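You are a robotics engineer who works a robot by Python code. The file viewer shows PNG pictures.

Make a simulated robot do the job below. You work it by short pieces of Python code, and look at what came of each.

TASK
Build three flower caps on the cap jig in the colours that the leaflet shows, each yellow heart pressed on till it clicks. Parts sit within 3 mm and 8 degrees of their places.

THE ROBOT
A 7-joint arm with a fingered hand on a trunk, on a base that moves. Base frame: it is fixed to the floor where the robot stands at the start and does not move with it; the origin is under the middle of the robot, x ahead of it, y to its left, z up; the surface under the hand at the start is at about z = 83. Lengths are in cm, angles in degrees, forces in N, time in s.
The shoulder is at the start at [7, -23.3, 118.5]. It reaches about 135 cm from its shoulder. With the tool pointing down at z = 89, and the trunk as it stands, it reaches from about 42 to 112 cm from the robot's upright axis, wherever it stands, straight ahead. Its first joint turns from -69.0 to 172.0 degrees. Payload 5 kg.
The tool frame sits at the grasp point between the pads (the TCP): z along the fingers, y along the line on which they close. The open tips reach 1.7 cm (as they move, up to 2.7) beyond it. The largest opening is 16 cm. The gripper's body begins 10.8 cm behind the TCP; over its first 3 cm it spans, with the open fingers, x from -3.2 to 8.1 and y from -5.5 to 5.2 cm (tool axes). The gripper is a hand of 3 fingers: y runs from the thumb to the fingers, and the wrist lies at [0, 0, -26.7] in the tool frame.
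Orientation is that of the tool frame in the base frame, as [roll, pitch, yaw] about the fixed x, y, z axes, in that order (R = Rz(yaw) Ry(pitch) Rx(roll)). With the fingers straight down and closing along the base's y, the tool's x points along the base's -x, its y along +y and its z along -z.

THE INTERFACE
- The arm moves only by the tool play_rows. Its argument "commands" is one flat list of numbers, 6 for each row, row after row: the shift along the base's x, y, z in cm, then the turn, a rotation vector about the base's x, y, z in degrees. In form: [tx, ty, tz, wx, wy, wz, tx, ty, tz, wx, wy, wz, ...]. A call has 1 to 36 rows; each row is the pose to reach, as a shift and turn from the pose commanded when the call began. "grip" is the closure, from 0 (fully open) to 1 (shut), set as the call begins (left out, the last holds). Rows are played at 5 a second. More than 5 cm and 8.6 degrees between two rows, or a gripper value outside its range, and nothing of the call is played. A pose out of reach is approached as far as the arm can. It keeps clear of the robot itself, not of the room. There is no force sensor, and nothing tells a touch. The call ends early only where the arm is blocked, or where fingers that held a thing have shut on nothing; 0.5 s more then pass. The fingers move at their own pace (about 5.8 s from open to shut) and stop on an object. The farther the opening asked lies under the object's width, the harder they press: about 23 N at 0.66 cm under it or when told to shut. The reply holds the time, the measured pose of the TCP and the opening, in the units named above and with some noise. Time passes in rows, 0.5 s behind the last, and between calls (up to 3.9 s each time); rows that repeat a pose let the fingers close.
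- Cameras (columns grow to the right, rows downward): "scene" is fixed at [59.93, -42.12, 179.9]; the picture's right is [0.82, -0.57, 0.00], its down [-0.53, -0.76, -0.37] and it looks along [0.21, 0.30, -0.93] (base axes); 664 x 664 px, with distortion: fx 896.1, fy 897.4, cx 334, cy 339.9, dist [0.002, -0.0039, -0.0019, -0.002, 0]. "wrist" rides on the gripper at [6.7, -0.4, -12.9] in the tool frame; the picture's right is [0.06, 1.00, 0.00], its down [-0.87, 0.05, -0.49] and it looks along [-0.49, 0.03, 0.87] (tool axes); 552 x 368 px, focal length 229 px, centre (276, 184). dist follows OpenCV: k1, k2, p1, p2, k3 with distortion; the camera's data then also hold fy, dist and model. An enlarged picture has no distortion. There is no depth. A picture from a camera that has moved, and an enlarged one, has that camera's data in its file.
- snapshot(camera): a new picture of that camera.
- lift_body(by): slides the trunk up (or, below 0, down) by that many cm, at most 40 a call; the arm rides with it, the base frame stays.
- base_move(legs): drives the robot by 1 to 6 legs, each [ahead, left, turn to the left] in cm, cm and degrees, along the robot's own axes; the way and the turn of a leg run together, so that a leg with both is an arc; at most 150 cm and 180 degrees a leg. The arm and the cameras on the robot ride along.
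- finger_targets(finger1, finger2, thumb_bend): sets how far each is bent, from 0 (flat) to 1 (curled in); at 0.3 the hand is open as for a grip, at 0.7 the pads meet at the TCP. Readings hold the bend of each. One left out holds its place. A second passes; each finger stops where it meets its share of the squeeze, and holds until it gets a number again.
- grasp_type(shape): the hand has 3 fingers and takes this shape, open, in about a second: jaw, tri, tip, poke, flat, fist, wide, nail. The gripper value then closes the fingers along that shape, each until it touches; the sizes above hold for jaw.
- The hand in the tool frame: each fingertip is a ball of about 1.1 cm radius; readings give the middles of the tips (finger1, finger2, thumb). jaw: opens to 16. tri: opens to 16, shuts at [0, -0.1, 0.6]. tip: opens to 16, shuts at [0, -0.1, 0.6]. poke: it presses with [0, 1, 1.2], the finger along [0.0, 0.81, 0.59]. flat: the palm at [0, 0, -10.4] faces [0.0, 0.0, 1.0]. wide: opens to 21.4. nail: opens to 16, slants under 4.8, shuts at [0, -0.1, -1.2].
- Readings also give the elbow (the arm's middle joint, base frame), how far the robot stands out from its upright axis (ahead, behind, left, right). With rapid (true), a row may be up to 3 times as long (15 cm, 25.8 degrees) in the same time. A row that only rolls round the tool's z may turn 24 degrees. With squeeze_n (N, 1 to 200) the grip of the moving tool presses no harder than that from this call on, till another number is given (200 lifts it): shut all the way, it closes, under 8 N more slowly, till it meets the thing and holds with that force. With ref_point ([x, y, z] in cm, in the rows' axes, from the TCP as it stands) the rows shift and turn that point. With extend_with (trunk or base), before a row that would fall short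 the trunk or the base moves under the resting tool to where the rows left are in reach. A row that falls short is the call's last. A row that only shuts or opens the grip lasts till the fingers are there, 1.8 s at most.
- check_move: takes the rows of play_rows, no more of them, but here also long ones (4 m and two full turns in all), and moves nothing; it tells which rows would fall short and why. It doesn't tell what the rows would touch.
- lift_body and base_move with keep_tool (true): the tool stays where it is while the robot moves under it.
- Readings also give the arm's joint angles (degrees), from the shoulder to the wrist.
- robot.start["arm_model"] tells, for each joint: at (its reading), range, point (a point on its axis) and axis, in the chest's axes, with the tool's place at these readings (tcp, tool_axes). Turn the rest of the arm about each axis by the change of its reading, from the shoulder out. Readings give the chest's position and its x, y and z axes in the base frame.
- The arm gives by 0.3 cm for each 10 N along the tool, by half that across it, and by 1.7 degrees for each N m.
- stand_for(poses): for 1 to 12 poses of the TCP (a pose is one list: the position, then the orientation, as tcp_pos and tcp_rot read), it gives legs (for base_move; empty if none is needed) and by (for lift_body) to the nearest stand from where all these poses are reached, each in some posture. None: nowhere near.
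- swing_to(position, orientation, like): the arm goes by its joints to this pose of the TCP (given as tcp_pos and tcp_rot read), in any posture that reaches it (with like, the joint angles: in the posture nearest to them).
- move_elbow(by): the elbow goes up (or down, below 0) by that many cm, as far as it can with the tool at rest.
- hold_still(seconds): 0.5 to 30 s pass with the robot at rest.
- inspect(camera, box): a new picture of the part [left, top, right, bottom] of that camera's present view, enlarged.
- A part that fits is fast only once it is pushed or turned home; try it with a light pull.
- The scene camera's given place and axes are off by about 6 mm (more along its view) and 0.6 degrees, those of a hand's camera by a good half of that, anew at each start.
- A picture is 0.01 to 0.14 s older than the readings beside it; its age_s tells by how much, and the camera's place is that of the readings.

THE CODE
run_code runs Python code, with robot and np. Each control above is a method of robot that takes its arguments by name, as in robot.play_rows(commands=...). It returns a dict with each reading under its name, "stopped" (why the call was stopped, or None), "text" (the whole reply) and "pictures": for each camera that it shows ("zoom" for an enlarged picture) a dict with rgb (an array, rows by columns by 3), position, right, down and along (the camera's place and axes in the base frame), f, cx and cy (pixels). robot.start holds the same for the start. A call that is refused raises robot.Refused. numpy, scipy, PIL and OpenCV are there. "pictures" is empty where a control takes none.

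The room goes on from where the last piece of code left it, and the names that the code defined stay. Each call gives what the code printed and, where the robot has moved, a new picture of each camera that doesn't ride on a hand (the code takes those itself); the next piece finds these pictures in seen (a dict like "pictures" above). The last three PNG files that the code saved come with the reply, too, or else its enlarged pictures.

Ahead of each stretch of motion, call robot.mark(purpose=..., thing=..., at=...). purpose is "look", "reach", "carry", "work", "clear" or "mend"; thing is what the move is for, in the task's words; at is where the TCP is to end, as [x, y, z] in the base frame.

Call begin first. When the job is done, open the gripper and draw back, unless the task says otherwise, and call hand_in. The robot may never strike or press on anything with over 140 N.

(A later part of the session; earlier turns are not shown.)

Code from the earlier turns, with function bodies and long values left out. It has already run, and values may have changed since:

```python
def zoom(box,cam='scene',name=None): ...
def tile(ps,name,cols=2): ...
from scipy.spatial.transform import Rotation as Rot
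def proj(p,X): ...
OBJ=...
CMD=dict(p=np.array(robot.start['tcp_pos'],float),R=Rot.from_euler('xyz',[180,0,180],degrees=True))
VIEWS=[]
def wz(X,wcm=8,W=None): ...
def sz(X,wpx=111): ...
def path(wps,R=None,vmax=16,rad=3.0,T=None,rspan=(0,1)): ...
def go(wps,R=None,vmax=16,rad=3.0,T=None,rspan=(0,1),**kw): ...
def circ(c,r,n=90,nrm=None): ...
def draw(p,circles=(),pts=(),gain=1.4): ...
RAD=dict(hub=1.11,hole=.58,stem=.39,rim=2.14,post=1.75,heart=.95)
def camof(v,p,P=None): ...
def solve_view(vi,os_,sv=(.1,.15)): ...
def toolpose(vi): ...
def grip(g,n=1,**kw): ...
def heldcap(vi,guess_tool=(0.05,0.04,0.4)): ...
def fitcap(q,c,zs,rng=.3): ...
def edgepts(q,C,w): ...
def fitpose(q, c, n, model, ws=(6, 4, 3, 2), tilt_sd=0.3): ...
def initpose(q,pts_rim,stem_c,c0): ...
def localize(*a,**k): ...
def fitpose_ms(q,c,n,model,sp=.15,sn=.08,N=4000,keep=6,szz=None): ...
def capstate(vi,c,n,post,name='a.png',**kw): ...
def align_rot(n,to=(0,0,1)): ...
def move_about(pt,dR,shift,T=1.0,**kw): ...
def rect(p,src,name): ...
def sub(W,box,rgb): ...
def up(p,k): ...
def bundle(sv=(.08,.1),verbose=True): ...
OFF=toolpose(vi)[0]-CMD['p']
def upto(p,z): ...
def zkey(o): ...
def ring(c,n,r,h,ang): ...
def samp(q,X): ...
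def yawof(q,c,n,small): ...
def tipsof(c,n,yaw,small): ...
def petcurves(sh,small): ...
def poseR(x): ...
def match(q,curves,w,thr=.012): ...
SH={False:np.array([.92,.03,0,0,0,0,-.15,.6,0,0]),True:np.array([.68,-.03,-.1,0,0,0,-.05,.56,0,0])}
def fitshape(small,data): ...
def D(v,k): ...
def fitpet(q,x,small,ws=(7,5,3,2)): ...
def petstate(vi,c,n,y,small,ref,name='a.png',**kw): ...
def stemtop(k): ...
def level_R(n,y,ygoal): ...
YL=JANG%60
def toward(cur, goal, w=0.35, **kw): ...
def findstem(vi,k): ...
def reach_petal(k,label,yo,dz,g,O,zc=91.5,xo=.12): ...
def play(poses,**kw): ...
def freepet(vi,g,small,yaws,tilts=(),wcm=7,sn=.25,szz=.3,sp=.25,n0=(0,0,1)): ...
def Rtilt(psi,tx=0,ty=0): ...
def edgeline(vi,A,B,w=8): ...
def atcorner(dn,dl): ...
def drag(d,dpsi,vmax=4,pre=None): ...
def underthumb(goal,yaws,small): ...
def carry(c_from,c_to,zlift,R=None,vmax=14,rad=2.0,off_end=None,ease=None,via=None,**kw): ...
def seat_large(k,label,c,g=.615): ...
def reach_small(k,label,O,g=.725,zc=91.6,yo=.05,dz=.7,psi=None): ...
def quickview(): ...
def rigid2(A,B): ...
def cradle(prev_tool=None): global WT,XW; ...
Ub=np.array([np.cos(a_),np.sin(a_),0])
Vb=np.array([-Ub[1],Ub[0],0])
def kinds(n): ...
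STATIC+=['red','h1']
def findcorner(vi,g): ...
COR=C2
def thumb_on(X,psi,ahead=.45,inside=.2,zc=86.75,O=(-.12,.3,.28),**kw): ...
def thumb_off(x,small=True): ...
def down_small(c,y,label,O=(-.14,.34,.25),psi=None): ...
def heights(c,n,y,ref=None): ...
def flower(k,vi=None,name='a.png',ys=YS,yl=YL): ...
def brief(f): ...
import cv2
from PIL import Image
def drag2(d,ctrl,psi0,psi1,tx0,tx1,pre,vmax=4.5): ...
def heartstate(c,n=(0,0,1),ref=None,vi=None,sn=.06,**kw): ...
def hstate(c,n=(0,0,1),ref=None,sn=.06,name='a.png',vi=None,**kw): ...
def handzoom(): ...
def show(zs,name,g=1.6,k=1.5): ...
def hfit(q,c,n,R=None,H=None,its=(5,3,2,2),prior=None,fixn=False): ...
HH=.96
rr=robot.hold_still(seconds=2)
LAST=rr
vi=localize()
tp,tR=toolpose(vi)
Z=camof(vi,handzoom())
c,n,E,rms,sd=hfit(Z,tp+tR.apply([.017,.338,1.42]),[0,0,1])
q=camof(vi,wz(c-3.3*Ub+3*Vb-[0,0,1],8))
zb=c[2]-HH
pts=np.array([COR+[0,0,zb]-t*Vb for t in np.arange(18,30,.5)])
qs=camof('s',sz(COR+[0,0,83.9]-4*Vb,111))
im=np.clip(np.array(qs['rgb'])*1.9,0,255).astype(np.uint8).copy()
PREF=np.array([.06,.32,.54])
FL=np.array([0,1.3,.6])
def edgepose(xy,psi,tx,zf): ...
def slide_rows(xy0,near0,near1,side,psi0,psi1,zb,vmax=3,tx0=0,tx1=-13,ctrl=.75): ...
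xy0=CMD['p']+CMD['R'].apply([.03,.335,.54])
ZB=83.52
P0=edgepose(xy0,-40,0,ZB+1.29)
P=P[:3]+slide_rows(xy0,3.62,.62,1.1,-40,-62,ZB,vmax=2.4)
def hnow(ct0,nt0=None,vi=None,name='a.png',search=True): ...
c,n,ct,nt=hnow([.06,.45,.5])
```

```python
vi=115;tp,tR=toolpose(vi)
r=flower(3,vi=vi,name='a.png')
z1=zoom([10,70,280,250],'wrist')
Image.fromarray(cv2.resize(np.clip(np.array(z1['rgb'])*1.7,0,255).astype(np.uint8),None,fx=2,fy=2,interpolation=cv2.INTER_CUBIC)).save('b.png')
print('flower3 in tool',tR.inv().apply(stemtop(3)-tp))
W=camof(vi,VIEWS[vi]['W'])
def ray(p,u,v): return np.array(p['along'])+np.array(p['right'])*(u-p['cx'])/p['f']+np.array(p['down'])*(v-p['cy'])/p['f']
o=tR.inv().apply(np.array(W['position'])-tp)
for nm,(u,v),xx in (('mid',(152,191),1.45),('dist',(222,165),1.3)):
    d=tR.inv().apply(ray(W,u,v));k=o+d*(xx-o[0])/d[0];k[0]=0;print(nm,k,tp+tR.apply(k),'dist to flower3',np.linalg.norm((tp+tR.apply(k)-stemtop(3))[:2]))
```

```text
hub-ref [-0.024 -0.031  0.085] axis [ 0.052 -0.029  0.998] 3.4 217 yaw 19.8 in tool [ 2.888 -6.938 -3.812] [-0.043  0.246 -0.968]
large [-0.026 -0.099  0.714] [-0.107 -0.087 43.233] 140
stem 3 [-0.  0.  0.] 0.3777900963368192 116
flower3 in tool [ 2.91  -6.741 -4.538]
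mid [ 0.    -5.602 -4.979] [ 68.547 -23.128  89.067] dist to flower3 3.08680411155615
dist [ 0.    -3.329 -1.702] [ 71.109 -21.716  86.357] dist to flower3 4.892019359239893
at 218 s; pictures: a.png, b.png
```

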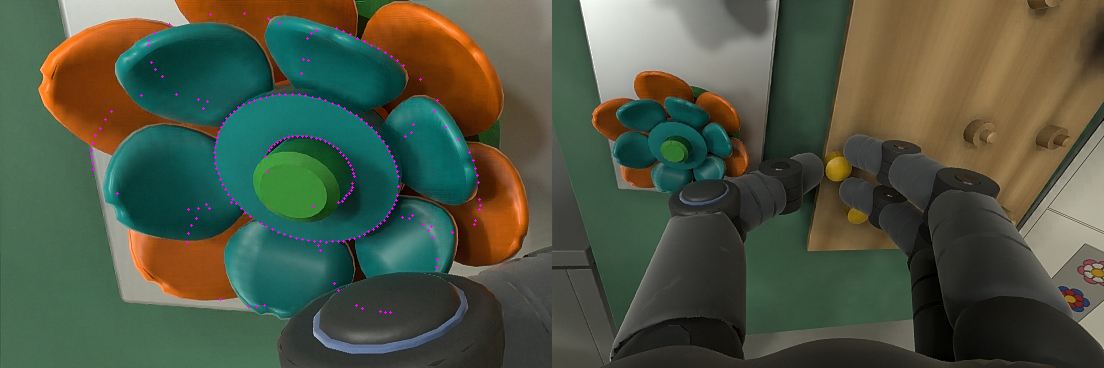

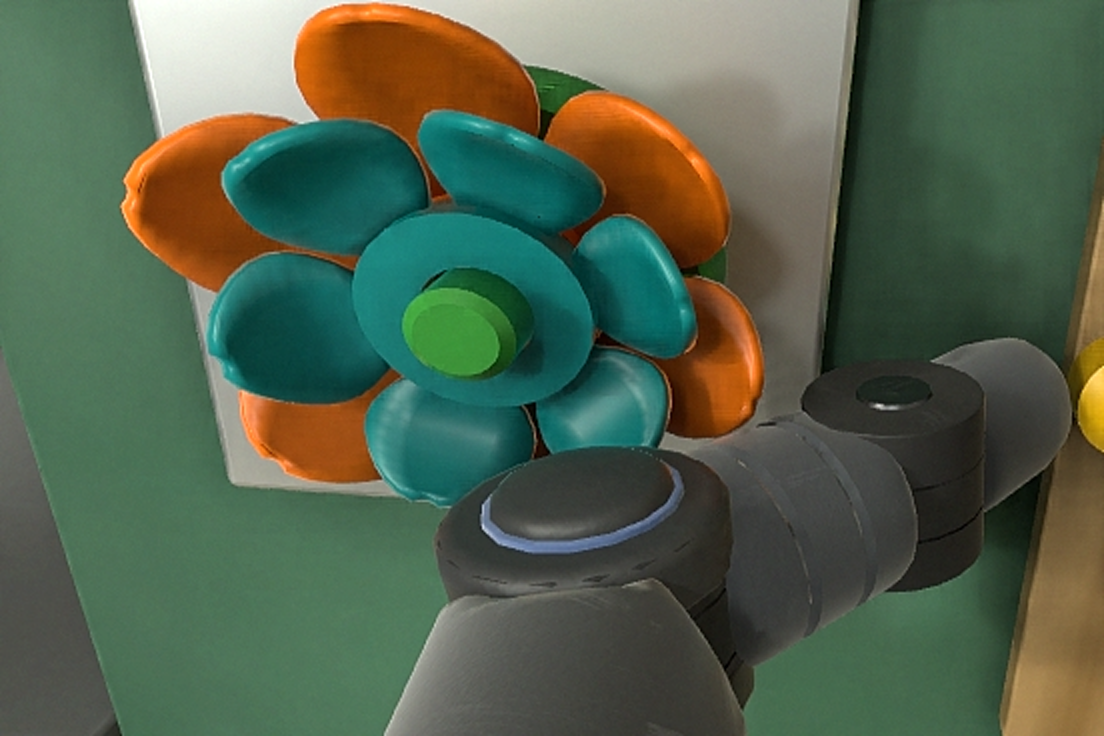

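```python
def fingerchains(op):
    s=(op-1.0)/2
    th=np.array([[0,-1.7-s,.44,1.2],[0,-3.4-.8*s,-1.7,1.3],[0,-5.65-.5*s,-5.0,1.5],[0,-4,-11.5,1.6]])
    out=[th]
    for x_ in (1.5,-1.5): out.append(np.array([[x_,1.55+s,.6,1.1],[x_,3.3+.85*s,-1.45,1.2],[x_,5.7+.5*s,-4.8,1.4],[x_,4,-11.5,1.5]]))
    return out
FY={1:(49.5,19.5),2:(45.6,17.3),3:(49.5,21.3)}
def flowerpts(k):
    c_=OBJ['capJ%d'%k];out=[]
    for small,dz,yy in ((False,.5,FY[k][0]),(True,.98,FY[k][1])):
        out.append(Rot.from_euler('z',yy,degrees=True).apply(np.concatenate(petcurves(SH[small],small)))+c_+[0,0,dz])
    out.append(circ(stemtop(k),.5,20));return np.vstack(out)
def clearance(p,R_,op,ks=(1,2,3)):
    X_=np.vstack([flowerpts(k) for k in ks]);out=[]
    for ch in fingerchains(op):
        S=np.vstack([a+(b-a)*t for a,b in zip(ch[:-1],ch[1:]) for t in np.linspace(0,1,12)])
        out.append((np.linalg.norm((p+R_.apply(S[:,:3]))[:,None]-X_[None],axis=2)-S[:,3:4]).min())
    return np.round(out,2)
print('now',clearance(tp,tR,.8))
xy=CMD['p']+CMD['R'].apply(PREF);Ou=np.array([-.05,.15,.28])
P=[edgepose(xy,ps,tx,ZB+zf) for ps,tx,zf in ((-61,-12.3,1.16),(-58.5,-11.6,1.26),(-54.5,-11.5,1.28),(-50.5,-11.8,1.26),(-48,-12.3,1.18),(-47,-12.7,1.1),(-47,-13,1.06))]
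for p,R_ in P: print(clearance(p+Ou,R_,1.3))
```

```text
now [-0.52  5.78  6.48]
[-0.75  5.91  6.59]
[-0.45  5.81  6.6 ]
[-0.07  5.69  6.65]
[0.3  5.57 6.7 ]
[0.53 5.52 6.74]
[0.61 5.51 6.78]
[0.61 5.53 6.79]
at 218 s; pictures: none, as the robot has not moved
```

```python
P=[edgepose(xy,ps,tx,ZB+zf) for ps,tx,zf in ((-61,-12.2,1.18),(-58.5,-11.4,1.28),(-54,-11.3,1.3),(-49.5,-11.8,1.26),(-46.5,-12.3,1.18),(-45,-12.7,1.1),(-45,-13,1.06))]
robot.mark(purpose='mend',thing='yellow heart',at=list(map(float,P[-1][0]+Ou)))
play(P)
vi=localize()
r=flower(3,vi=vi,name='b.png')
c,n,ct,nt=hnow([.06,.45,.55],vi=vi)
```

```text
t 219.7 stopped None tcp [74.14, -19.96, 85.37] err [-0.131  0.184  0.498] roterr [-0.283  0.141  0.1  ] 
 open 1.4 bend [0.67, 0.67, 0.66] tips [[1.51, 1.74, 0.67], [-1.49, 1.72, 0.66], [0.03, -1.73, 0.46]] 
 q [113.7, 43.6, -120.4, 115.0, -59.2, 4.2, 114.7] elbow [47.07, -59.76, 134.0] chest [0.39, -0.46, 118.53]
view 116 d [-0.074  0.023 -0.001 -0.176 -0.013  0.096] [('h3', 'heart', 0.7), ('ped_pink', 'ped', 0.4), ('ped_teal', 'ped', 0.4), ('capJ3', 'stem', 0.4)]
 tool [ 74.25  -19.966  85.258] OFF [-0.021  0.178  0.386] rot [-0.24  -0.009 -0.036]
hub-ref [-0.048 -0.003  0.065] axis [-0.004 -0.01   1.   ] 0.62 270 yaw 24.9 in tool [ 4.899 -5.762 -3.771] [-0.008  0.213 -0.977]
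large [-0.045  0.01   1.007] [-0.029 -0.03  42.867] 188
stem 3 [-0.005 -0.006  0.   ] 0.3783840994010379 117
heart top [ 74.51  -19.579  84.775] axis [-0.001 -0.001  1.   ] 309 0.33 | in tool [0.091 0.339 0.573] [-0.003  0.221 -0.975] near 0.61
 h [ 0.278  0.284 -0.337] radial [1.968 2.088 2.047] bottom [ 74.511 -19.578  83.815]
at 220 s; pictures: scene, b.png, a.png
```

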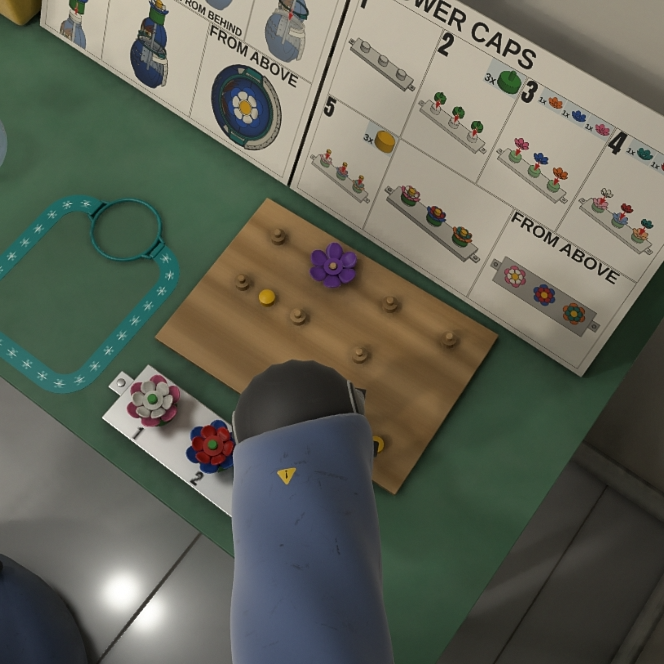

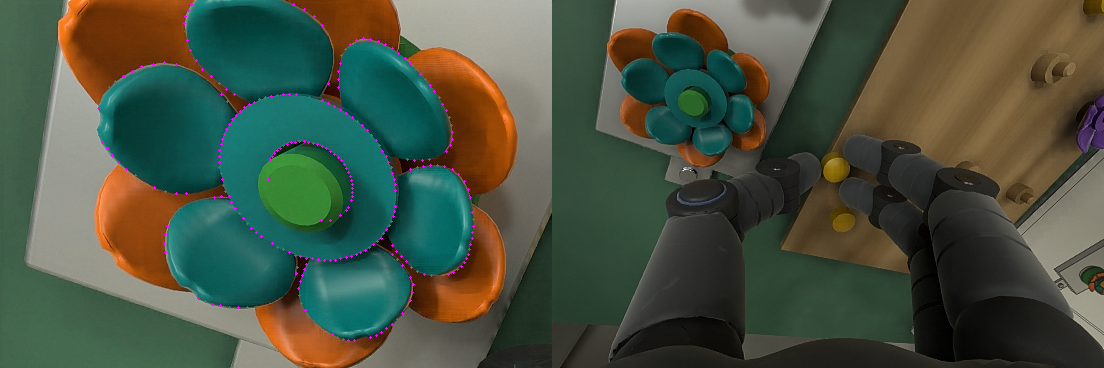

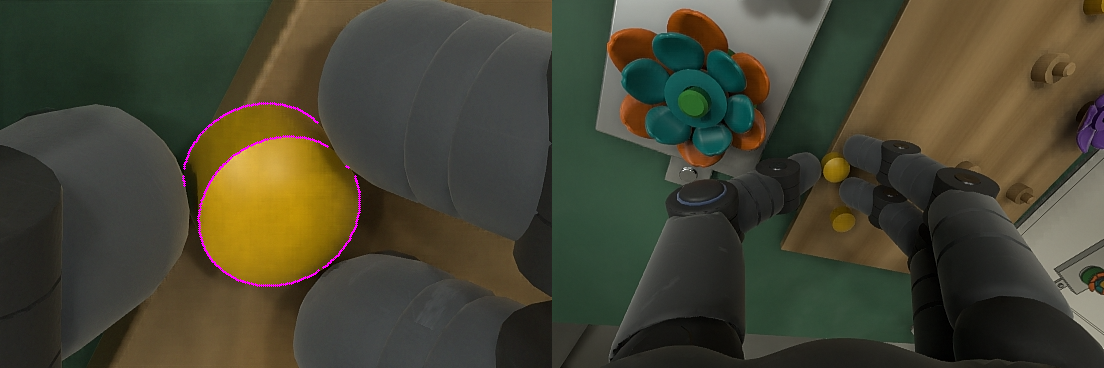

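```python
P=[edgepose(xy,-45,tx,ZB+zf) for tx,zf in ((-12.6,1.04),(-12,1.01),(-11.5,.98))]
robot.mark(purpose='reach',thing='yellow heart',at=list(map(float,P[-1][0]+Ou)))
play(P,grip=.965,squeeze_n=5)
c,n,ct,nt=hnow(ct)
```

```text
t 220.5 stopped None tcp [74.22, -19.88, 85.39] err [-0.059  0.255  0.561] roterr [ 0.142 -0.141  0.2  ] 
 open 1.26 bend [0.67, 0.68, 0.67] tips [[1.62, 1.64, 0.58], [-1.48, 1.5, 0.53], [0.05, -1.45, 0.45]] 
 q [113.7, 43.0, -120.5, 114.4, -59.8, 4.9, 114.7] elbow [47.37, -59.2, 134.31] chest [0.41, -0.42, 118.53]
view 117 d [ 0.062  0.035  0.001 -0.108  0.152  0.033] [('h3', 'heart', 0.5), ('ped_pink', 'ped', 0.3), ('ped_teal', 'ped', 0.3), ('capJ3', 'stem', 0.3)]
 tool [ 74.344 -19.896  85.255] OFF [0.065 0.24  0.426] rot [ 0.129 -0.433  0.121]
heart top [ 74.692 -19.439  84.825] axis [0.03  0.035 0.999] 217 0.33 | in tool [0.078 0.469 0.537] [-0.001  0.251 -0.968] near 0.79
 h [ 0.232  0.199 -0.397] radial [1.829 1.875 1.881] bottom [ 74.663 -19.472  83.867]
at 221 s; pictures: scene, a.png
```

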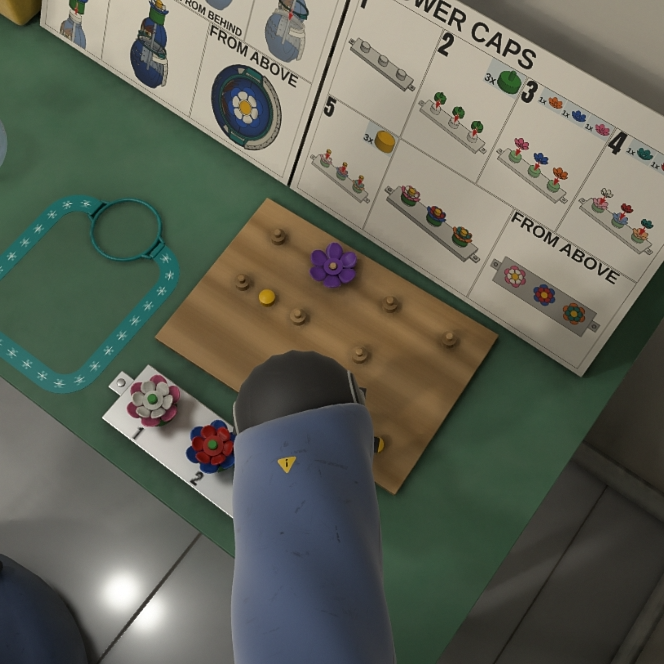

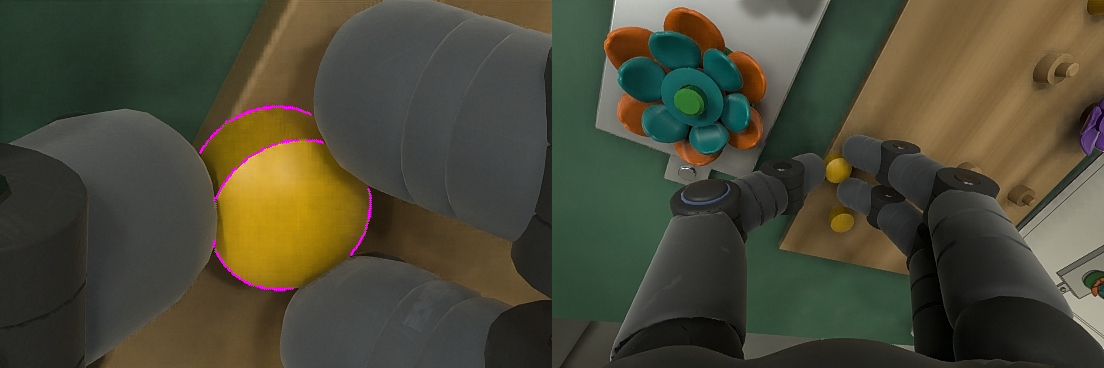

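```python
robot.mark(purpose='carry',thing='yellow heart',at=list(map(float,stemtop(2)+[0,0,1.3])))
ctA,ntA=ct.copy(),nt.copy()
play([(CMD['p']+[0,0,z],CMD['R']) for z in (.08,.2,.4,.55)],grip=1.0,squeeze_n=1.5)
c,n,ct,nt=hnow(ct,nt)
```

```text
t 221.6 stopped None tcp [74.03, -19.88, 85.63] err [-0.249  0.255  0.251] roterr [-0.  0.  0.] 
 open 1.22 bend [0.68, 0.68, 0.67] tips [[1.62, 1.64, 0.58], [-1.52, 1.53, 0.55], [0.02, -1.63, 0.37]] 
 q [114.0, 43.0, -120.3, 114.6, -60.3, 5.1, 114.9] elbow [47.21, -59.28, 134.47] chest [0.43, -0.46, 118.53]
view 118 d [-0.075 -0.003 -0.023  0.013 -0.025  0.131] [('h3', 'heart', 0.5), ('ped_pink', 'ped', 0.4), ('ped_teal', 'ped', 0.3), ('capJ3', 'stem', 0.3)]
 tool [ 74.212 -20.     85.632] OFF [-0.067  0.136  0.254] rot [-0.052 -0.315  0.026]
heart top [ 74.537 -19.575  85.139] axis [0.107 0.027 0.994] 239 0.34 | in tool [0.073 0.419 0.59 ] [-0.061  0.294 -0.954] near 0.53
 h [ 0.262  0.413 -0.464] radial [1.86  1.881 2.002] bottom [ 74.434 -19.601  84.185]
at 222 s; pictures: scene, a.png
```

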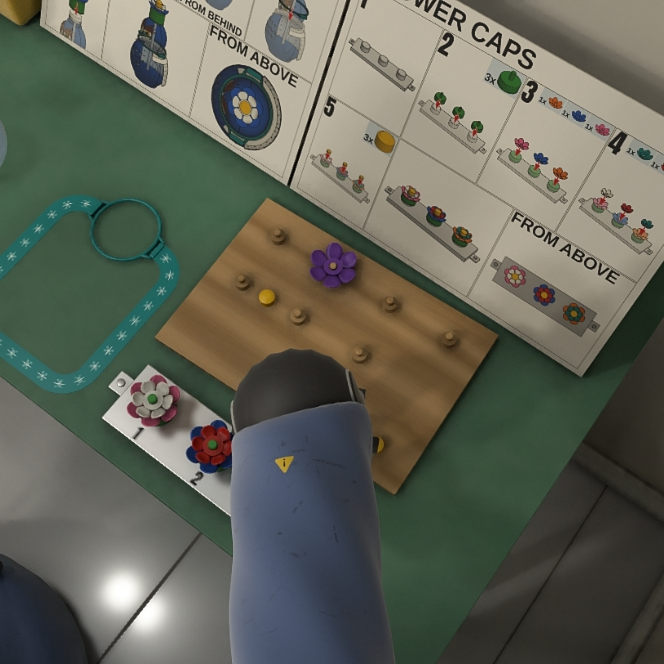

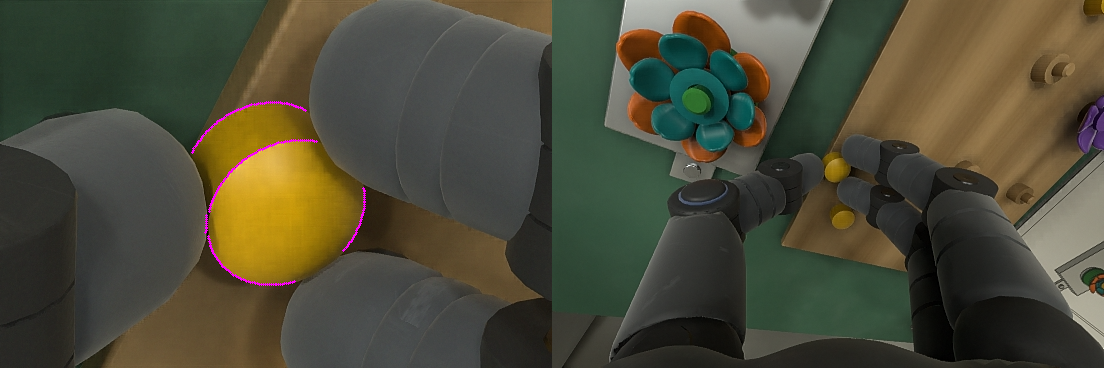

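```python
LAST=robot.hold_still(seconds=1);print(LAST['clock'],LAST['opening'],LAST['fingertips'])
c,n,ct,nt=hnow(ct,nt)
```

```text
222.6 1.22 [[1.62, 1.64, 0.58], [-1.52, 1.53, 0.55], [0.02, -1.63, 0.37]]
view 119 d [-0.079 -0.014 -0.021  0.012 -0.03   0.121] [('h3', 'heart', 0.6), ('ped_pink', 'ped', 0.4), ('ped_teal', 'ped', 0.4), ('capJ3', 'stem', 0.4)]
 tool [ 74.217 -19.993  85.623] OFF [-0.062  0.142  0.244] rot [-0.091 -0.284  0.03 ]
heart top [ 74.541 -19.569  85.13 ] axis [0.107 0.028 0.994] 238 0.31 | in tool [0.073 0.419 0.589] [-0.061  0.294 -0.954] near 0.54
 h [ 0.262  0.412 -0.464] radial [1.86  1.882 2.002] bottom [ 74.438 -19.595  84.176]
at 223 s; pictures: scene, a.png
```

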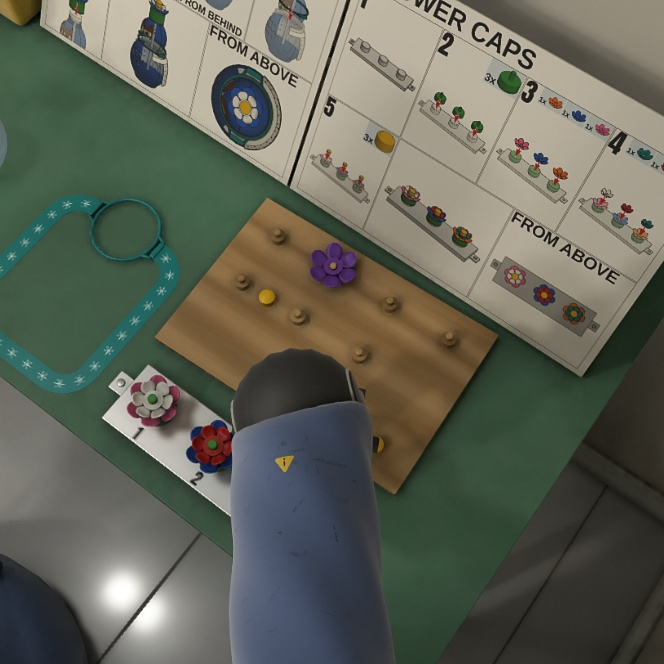

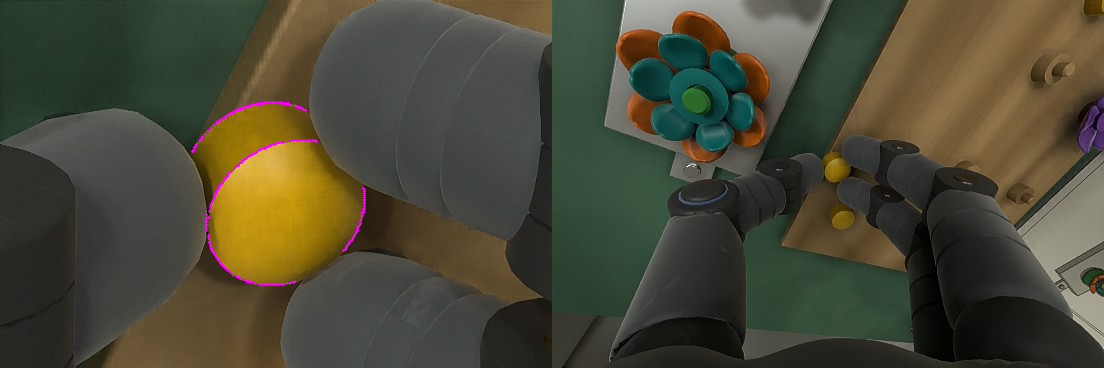

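```python
xy=xy+.06*Ub
robot.mark(purpose='mend',thing='yellow heart',at=list(map(float,edgepose(xy,-45,-10,ZB+1.2)[0]+Ou)))
play([edgepose(xy,-45,-11.5,ZB+zf) for zf in (1.42,1.28,1.22)])
play([edgepose(xy,-45,tx,ZB+zf) for tx,zf in ((-10.7,1.2),(-10,1.19))],grip=.895)
c,n,ct,nt=hnow([.07,.4,.65])
```

```text
t 223.4 stopped None tcp [74.14, -19.79, 85.35] err [-0.195  0.323  0.281] roterr [-0.  0.  0.] 
 open 1.22 bend [0.68, 0.68, 0.67] tips [[1.62, 1.64, 0.58], [-1.52, 1.53, 0.55], [0.02, -1.63, 0.37]] 
 q [113.8, 42.9, -120.3, 114.5, -60.2, 5.0, 115.0] elbow [47.78, -59.35, 134.2] chest [0.43, -0.46, 118.53]
t 224.3 stopped None tcp [74.11, -19.81, 85.41] err [-0.234  0.294  0.335] roterr [-0.071 -0.212  0.1  ] 
 open 1.73 bend [0.66, 0.66, 0.66] tips [[1.48, 1.86, 0.6], [-1.48, 1.93, 0.63], [-0.01, -2.0, 0.52]] 
 q [113.8, 41.9, -120.4, 113.7, -61.2, 5.9, 115.1] elbow [47.88, -58.05, 134.17] chest [0.43, -0.45, 118.52]
view 120 d [-0.032  0.083 -0.02  -0.026 -0.017  0.038] [('h3', 'heart', 0.5), ('ped_pink', 'ped', 0.4), ('ped_teal', 'ped', 0.3), ('capJ3', 'stem', 0.3)]
 tool [ 74.284 -19.935  85.315] OFF [-0.06   0.169  0.24 ] rot [-0.045 -0.383  0.021]
heart top [ 74.48  -19.552  84.786] axis [0.    0.001 1.   ] 341 0.26 | in tool [0.135 0.309 0.592] [-0.005  0.179 -0.984] near 0.59
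 h [ 0.263  0.29  -0.272] radial [2.049 2.284 2.301] bottom [ 74.479 -19.553  83.826]
at 224 s; pictures: scene, a.png
```

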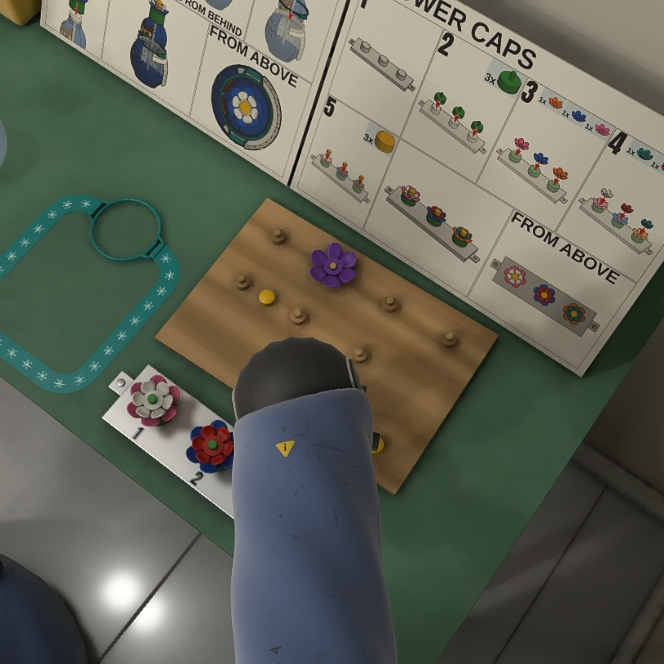

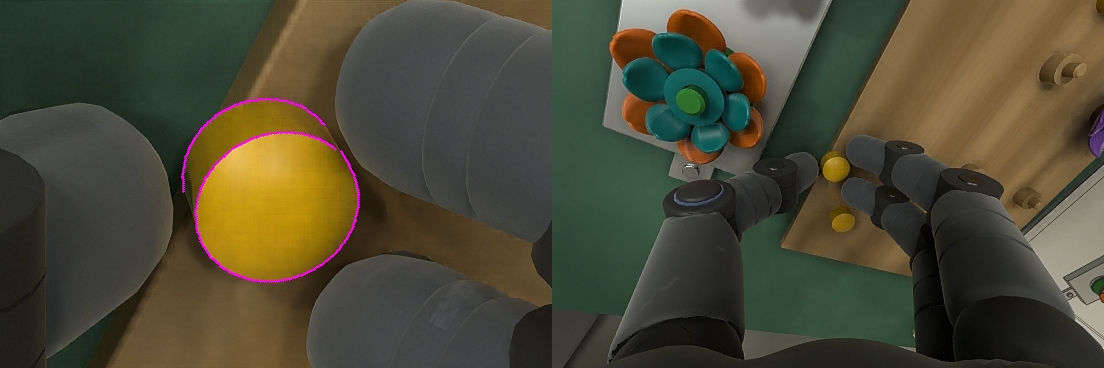

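```python
robot.mark(purpose='reach',thing='yellow heart',at=list(map(float,CMD['p']+OFF)))
grip(.97,squeeze_n=2.5)
c,n,ct,nt=hnow(ct)
```

```text
t 225.1 stopped None tcp [74.15, -19.75, 85.46] err [-0.194  0.354  0.385] roterr [ 0.    -0.283  0.1  ] 
 open 0.9 bend [0.68, 0.67, 0.68] tips [[1.47, 1.54, 0.62], [-1.56, 1.62, 0.52], [0.02, -1.48, 0.43]] 
 q [113.9, 42.0, -120.4, 113.7, -61.2, 5.9, 115.0] elbow [48.02, -58.78, 135.08] chest [0.42, -0.44, 118.53]
view 121 d [-0.051 -0.027 -0.008 -0.119  0.066  0.141] [('h3', 'heart', 0.5), ('ped_pink', 'ped', 0.4), ('ped_teal', 'ped', 0.3), ('capJ3', 'stem', 0.2)]
 tool [ 74.31  -19.895  85.394] OFF [-0.033  0.209  0.319] rot [-0.    -0.454  0.072]
heart top [ 74.691 -19.454  84.825] axis [0.04  0.034 0.999] 200 0.28 | in tool [0.046 0.47  0.664] [-0.01   0.231 -0.973] near 0.78
 h [ 0.295  0.342 -0.241] radial [1.782 1.897 1.947] bottom [ 74.653 -19.487  83.866]
at 225 s; pictures: scene, a.png
```

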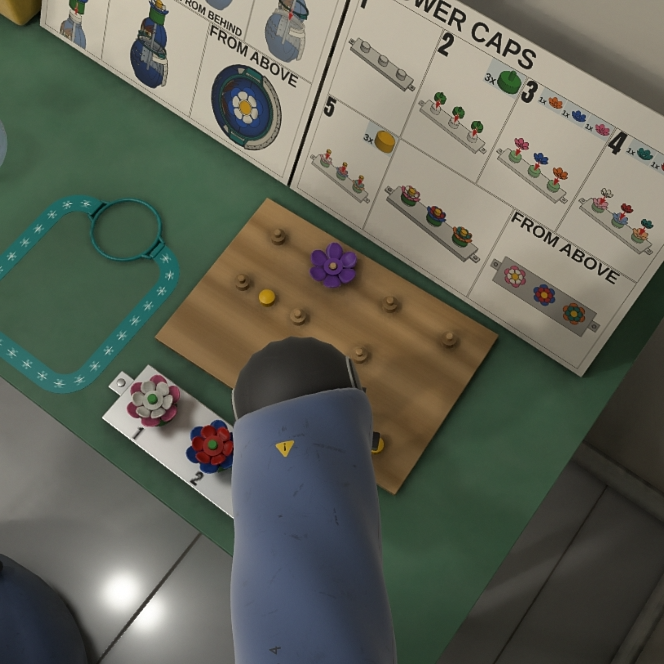

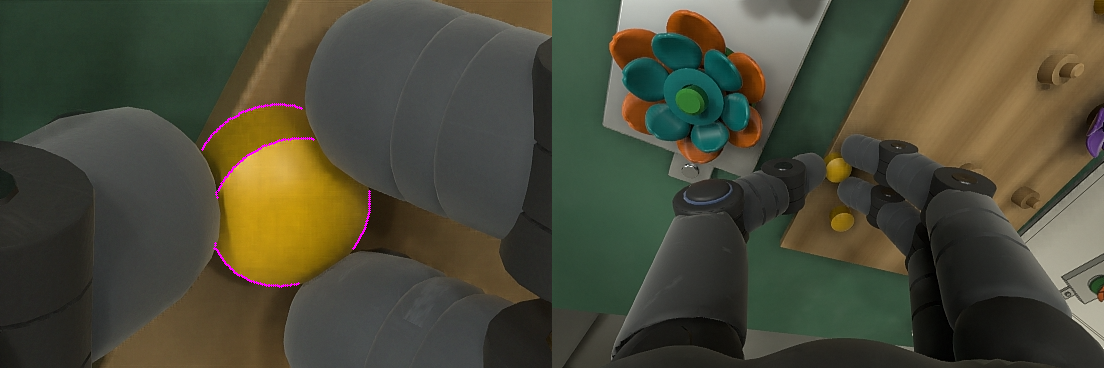

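```python
robot.mark(purpose='carry',thing='yellow heart',at=list(map(float,stemtop(2)+[0,0,1.3])))
play([(CMD['p']+[0,0,z],CMD['R']) for z in (.06,.16,.27,.36,.42,.45)])
c,n,ct,nt=hnow(ct,nt)
```

```text
t 226.5 stopped None tcp [74.31, -19.81, 85.92] err [-0.034  0.294  0.395] roterr [-0.    -0.283  0.   ] 
 open 0.87 bend [0.68, 0.68, 0.68] tips [[1.47, 1.54, 0.62], [-1.56, 1.62, 0.52], [0.03, -1.39, 0.5]] 
 q [114.1, 42.0, -120.1, 113.7, -61.5, 6.3, 115.1] elbow [48.05, -58.39, 134.98] chest [0.44, -0.46, 118.53]
view 122 d [-0.094  0.148 -0.064 -0.107 -0.026  0.031] [('h3', 'heart', 0.5), ('ped_pink', 'ped', 0.4), ('ped_teal', 'ped', 0.4), ('capJ3', 'stem', 0.3)]
 tool [ 74.364 -19.913  85.846] OFF [0.021 0.192 0.321] rot [-0.06  -0.393  0.041]
heart top [ 74.751 -19.461  85.286] axis [0.028 0.03  0.999] 181 0.27 | in tool [0.049 0.484 0.657] [-0.005  0.218 -0.976] near 0.84
 h [ 0.279  0.31  -0.207] radial [1.774 1.896 1.875] bottom [ 74.724 -19.49   84.326]
at 227 s; pictures: scene, a.png
```

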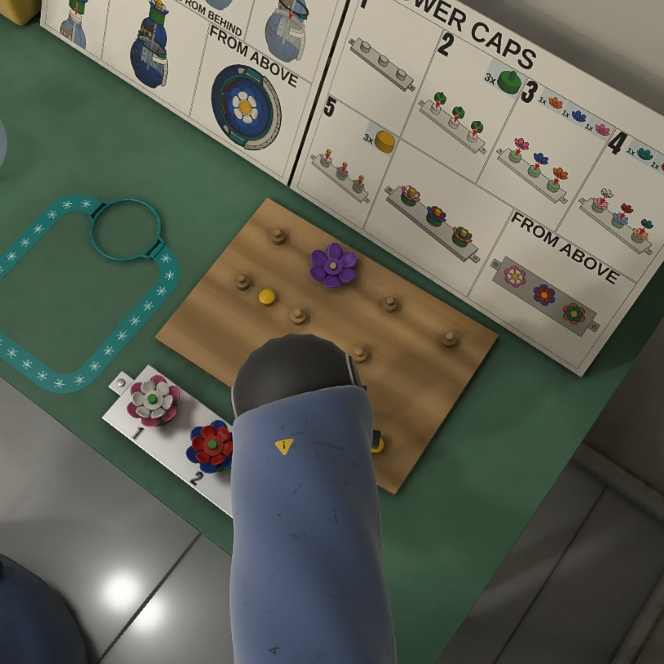

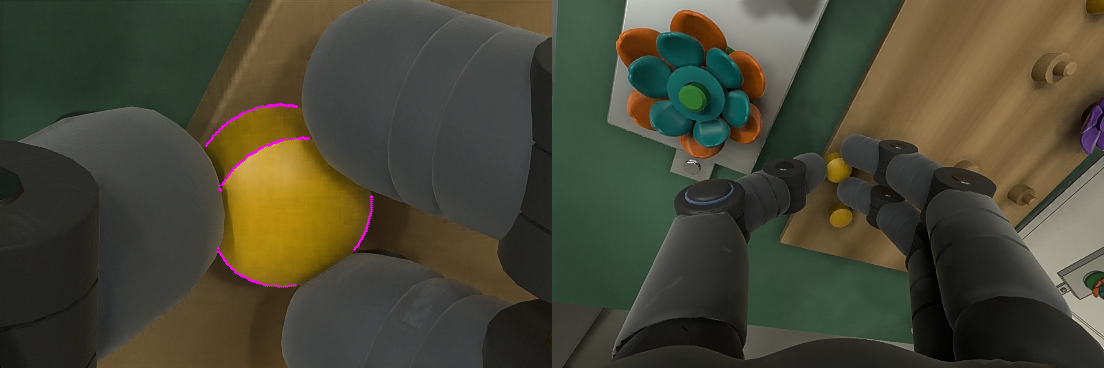

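```python
def psi_of(R_):
    yv=R_.apply([0,1,0]);return np.degrees(np.arctan2(-yv[0],yv[1]))
def heart_carry(ct,nt,k,psi,O,hover=.3,vmax=9,zl=90.0):
    bt=ct-HH*nt
    tp,tR=toolpose(len(VIEWS)-1)
    Rn=align_rot(tR.apply(nt))*CMD['R'];Rn=Rot.from_euler('z',psi-psi_of(Rn),degrees=True)*Rn
    end=stemtop(k)+[0,0,hover]-Rn.apply(bt)-O
    top=end[2]+zl-stemtop(k)[2]-hover
    P=path([upto(CMD['p'],top),upto(end,top),end+[0,0,.2]],Rn,vmax=vmax,rad=2.0,rspan=(.1,.9))
    return P+[(end+[0,0,.07],Rn),(end,Rn)]
O2=np.array([-.09,.17,.26])
P=heart_carry(ct,nt,2,-42.7,O2)
cl=np.array([clearance(p+O2,R_,.9) for p,R_ in P]);print(len(P),cl.min(1))
assert cl.min()>.25
robot.mark(purpose='carry',thing='yellow heart',at=list(map(float,P[-1][0]+O2-[0,0,.6])))
play(P)
STATIC.remove('capJ2')
c,n,ct,nt=hnow(ct,nt);print('bottom-stem',c-HH*n-stemtop(2))
```

```text
18 [0.99 1.16 1.51 2.1  2.9  3.19 2.55 1.96 1.85 1.9  1.99 1.62 1.39 1.26 0.77 0.59 0.47 0.41]
t 230.6 stopped None tcp [63.12, -13.7, 90.37] err [-0.131  0.035  0.451] roterr [ 0.062 -0.136  0.087] 
 open 0.87 bend [0.68, 0.68, 0.68] tips [[1.47, 1.54, 0.62], [-1.56, 1.62, 0.52], [0.03, -1.39, 0.5]] 
 q [118.2, 41.9, -116.0, 129.4, -62.3, 4.0, 128.5] elbow [46.62, -58.51, 138.06] chest [0.42, -0.39, 118.51]
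view 123 d [ 0.018  0.071  0.062 -0.087 -0.003 -0.141] [('h3', 'heart', 1.2), ('ped_orange', 'ped', 0.5), ('h1', 'heart', 0.7), ('capJ3', 'stem', 0.8)]
 tool [ 63.28  -13.641  90.24 ] OFF [0.03  0.095 0.321] rot [ 0.038 -0.209  0.156]
heart top [ 63.656 -13.153  89.712] axis [ 0.004 -0.     1.   ] 160 0.25 | in tool [0.053 0.484 0.648] [-0.005  0.22  -0.976] near -7.07
 h [ 0.272  0.304 -0.218] radial [1.771 1.901 1.873] bottom [ 63.652 -13.152  88.752]
bottom-stem [ 0.118 -0.072  0.371]
at 231 s; pictures: scene, a.png
```

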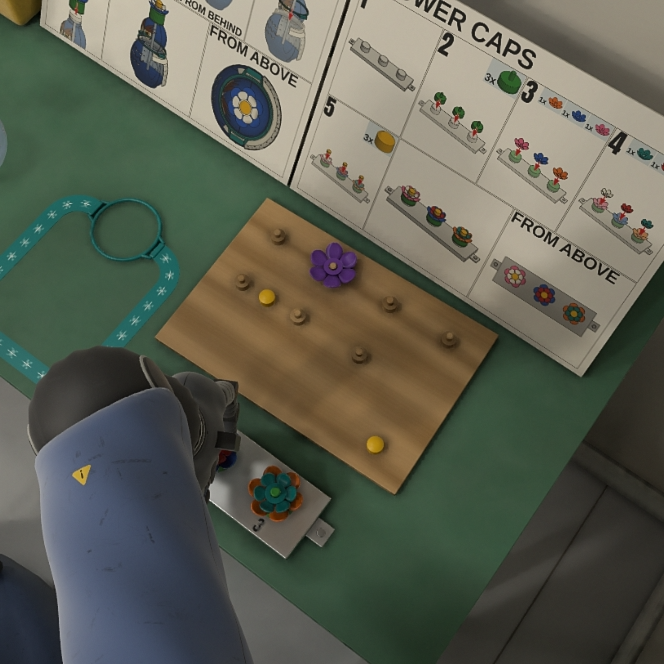

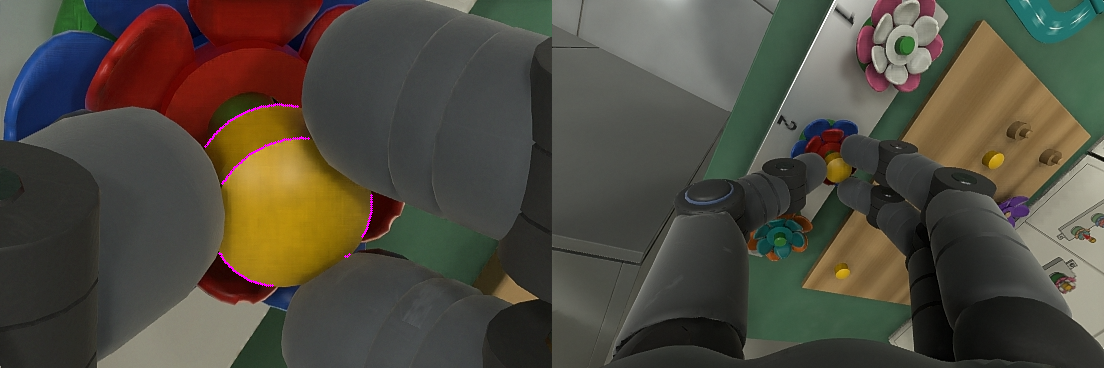

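```python
brief(flower)
vi=123;Z=camof(vi,zoom([230,115,322,176],'wrist'))
hubz=OBJ['capJ2'][2]+.98
hub=np.r_[stemtop(2)[:2]+[.011,.029],hubz]
def overlay(Z,curves,name,g=2.2,k=2):
    im=np.clip(np.array(Z['rgb'])*g,0,255).astype(np.uint8);im=cv2.resize(im,None,fx=k,fy=k,interpolation=cv2.INTER_CUBIC)
    for C,col in curves:
        for u,v in proj(Z,np.array(C)): cv2.circle(im,(int(round((u+.5)*k-.5)),int(round((v+.5)*k-.5))),1,col,-1)
    Image.fromarray(im).save(name)
pet=Rot.from_euler('z',17.3,degrees=True).apply(np.concatenate(petcurves(SH[True],True)))+hub
overlay(Z,[(circ(hub,RAD['hub'],60),(0,255,255)),(circ(np.r_[stemtop(2)[:2],hubz],.5,30),(255,255,255)),(pet,(0,255,255))],'a.png')
xx,E=fitpet(Z,np.r_[hub,0,0,17.3],True,(12,9,7,5,3,2));print(xx-np.r_[hub,0,0,0],len(E))
qs=camof('s',sz(stemtop(3),111));c3=OBJ['capJ3']
for small,dz,ys in ((True,.98,(20,25)),(False,.5,(42,46,50))):
    for y0 in ys:
        xx,E=fitpet(qs,np.r_[c3+[0,0,dz],0,0,y0],small);print(small,xx-np.r_[c3,0,0,0],len(E))
overlay(qs,[(Rot.from_euler('z',YL,degrees=True).apply(np.concatenate(petcurves(SH[False],False)))+c3+[0,0,.5],(0,255,255))],'b.png',1.6,1.6)
```

```text
flower : vi POP_JUMP_IF_NOT_NONE:to L1 localize CALL0 JUMP_FORWARD:to L2 vi =>vi; OBJ 'capJ%d' k % BINARY_SUBSCR L0 (0, 0, 0.9) LIST_EXTEND + =>ref; petstate vi, ref L0 (0, 0, 1) LIST_EXTEND ys True ref, name 0.25 0.06 ('szz', 'sn') CALL9 UNPACK_SEQUENCE =>c, n; =>y; camof vi wz ref 7 CALL2 CALL2 =>q; max (-4, 0, 4) GET_ITER d SWAP L0 SWAP GET_ITER FOR_ITER:to L4 =>d; fitpet q np r_ ref L0 (0, 0, 0.45) LIST_EXTEND - 0 0 yl, d + BUILD_TUPLE BINARY_SUBSCR False (9, 7, 5, 3, 2) CALL4 LIST_APPEND JUMP_BACKWARD:to L3 END_FOR SWAP =>d; <code object <lambda> at 0x7fc4a9e7bc30, file "code101", line 8> MAKE_FUNCTION ('key',) CALL2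 UNPACK_SEQUENCE =>x, E; print 'large' x None 3 BINARY_SLICE OBJ 'capJ%d' k % BINARY_SUBSCR - x 3 None BINARY_SLICE len E CALL1 CALL4 findstem vi, k CALL2 draw q, E ('pts',) CALL2 RETURN_VALUE SWAP SWAP =>d; RERAISE 

[ 0.072 -0.054 -0.139 -0.011  0.002 16.848] 156
True [-0.059 -0.058  1.249  0.001  0.011 25.029] 312
True [-0.059 -0.058  1.244  0.001  0.01  25.016] 313
False [-0.081 -0.133  1.591 -0.006  0.039 39.605] 181
False [-0.068 -0.081  1.355 -0.018  0.042 46.777] 185
False [-0.101 -0.198  1.88  -0.036  0.042 51.341] 186
at 231 s; pictures: a.png, b.png
```

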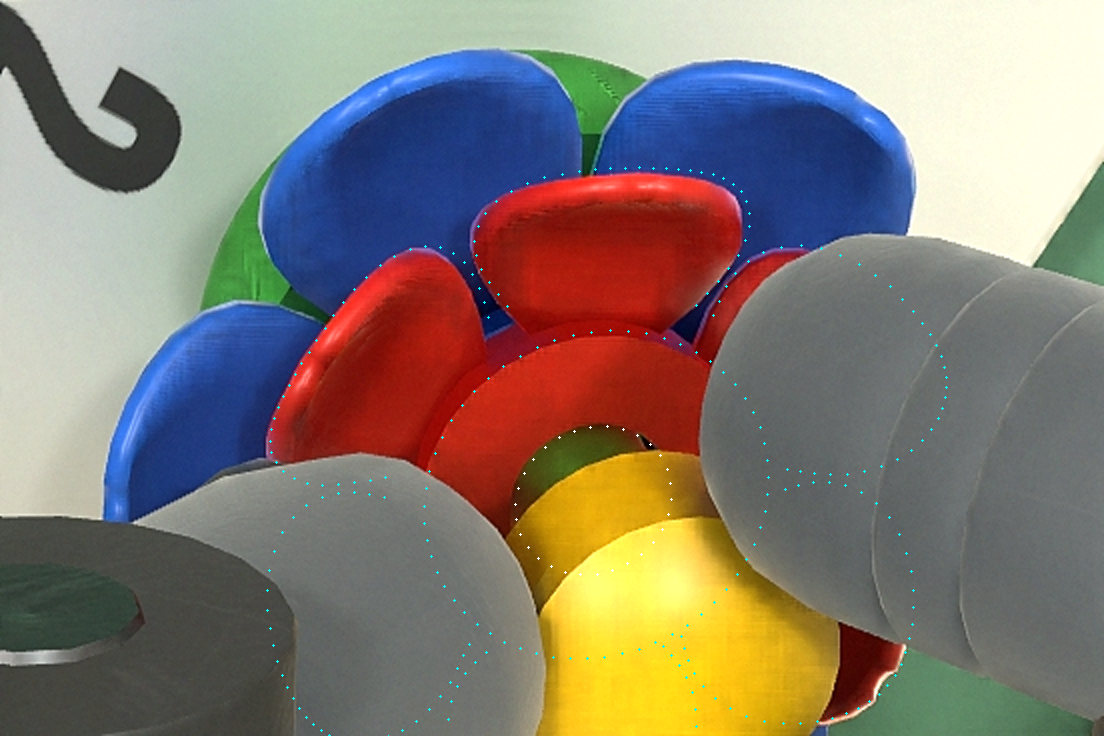

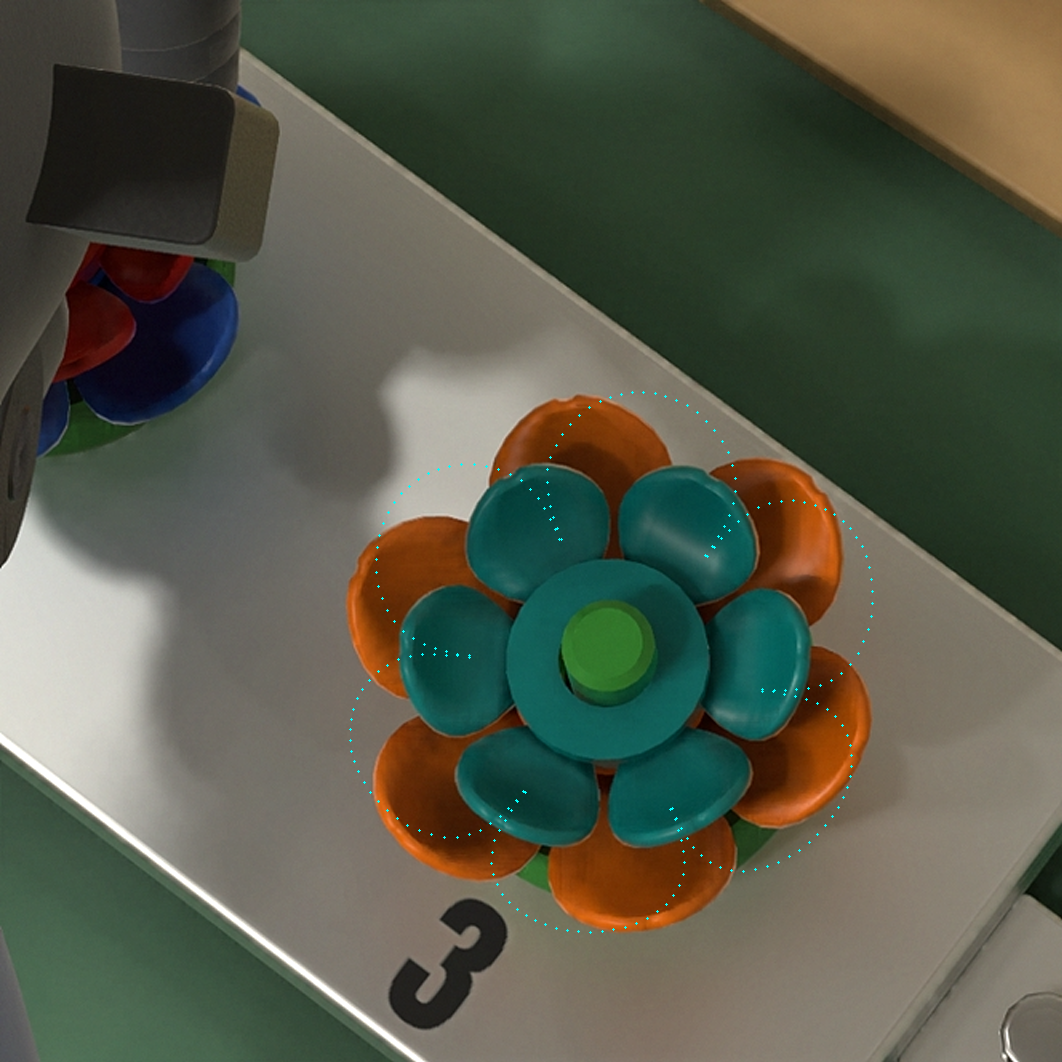

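```python
g=CMD['p']+np.array([-.05,0.0,-.56])
go([g+[0,0,.33],g],T=1.0)
c,n,ct,nt=hnow(ct,nt);print('bottom-stem',c-HH*n-stemtop(2))
vi=len(VIEWS)-1;Z=camof(vi,zoom([230,115,322,176],'wrist'))
overlay(Z,[(circ(hub,RAD['hub'],60),(0,255,255)),(circ(np.r_[stemtop(2)[:2],hubz],.5,30),(255,255,255)),(pet,(0,255,255))],'b.png')
```

```text
t 231.7 stopped None tcp [62.84, -13.43, 89.88] err [-0.361  0.305  0.521] roterr [-0.006 -0.209  0.087] 
 open 0.9 bend [0.68, 0.68, 0.68] tips [[1.47, 1.54, 0.62], [-1.56, 1.62, 0.52], [-0.02, -1.48, 0.48]] 
 q [117.7, 41.8, -116.1, 129.5, -62.2, 3.4, 128.6] elbow [46.79, -58.39, 137.47] chest [0.37, -0.4, 118.52]
view 124 d [-0.064  0.142  0.105 -0.018  0.034  0.052] [('purple', 'hub', 0.7), ('h3', 'heart', 1.0), ('ped_orange', 'ped', 0.9), ('h1', 'heart', 0.7), ('capJ3', 'stem', 0.7)]
 tool [ 63.199 -13.587  89.806] OFF [-0.002  0.149  0.447] rot [ 0.054 -0.33   0.113]
heart top [ 63.602 -13.07   89.297] axis [0.022 0.024 0.999] 177 0.25 | in tool [0.054 0.526 0.639] [-0.003  0.25  -0.968] near -7.12
 h [ 0.287  0.317 -0.319] radial [1.743 1.875 1.99 ] bottom [ 63.58  -13.093  88.337]
bottom-stem [ 0.046 -0.013 -0.044]
at 232 s; pictures: scene, a.png, b.png
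```

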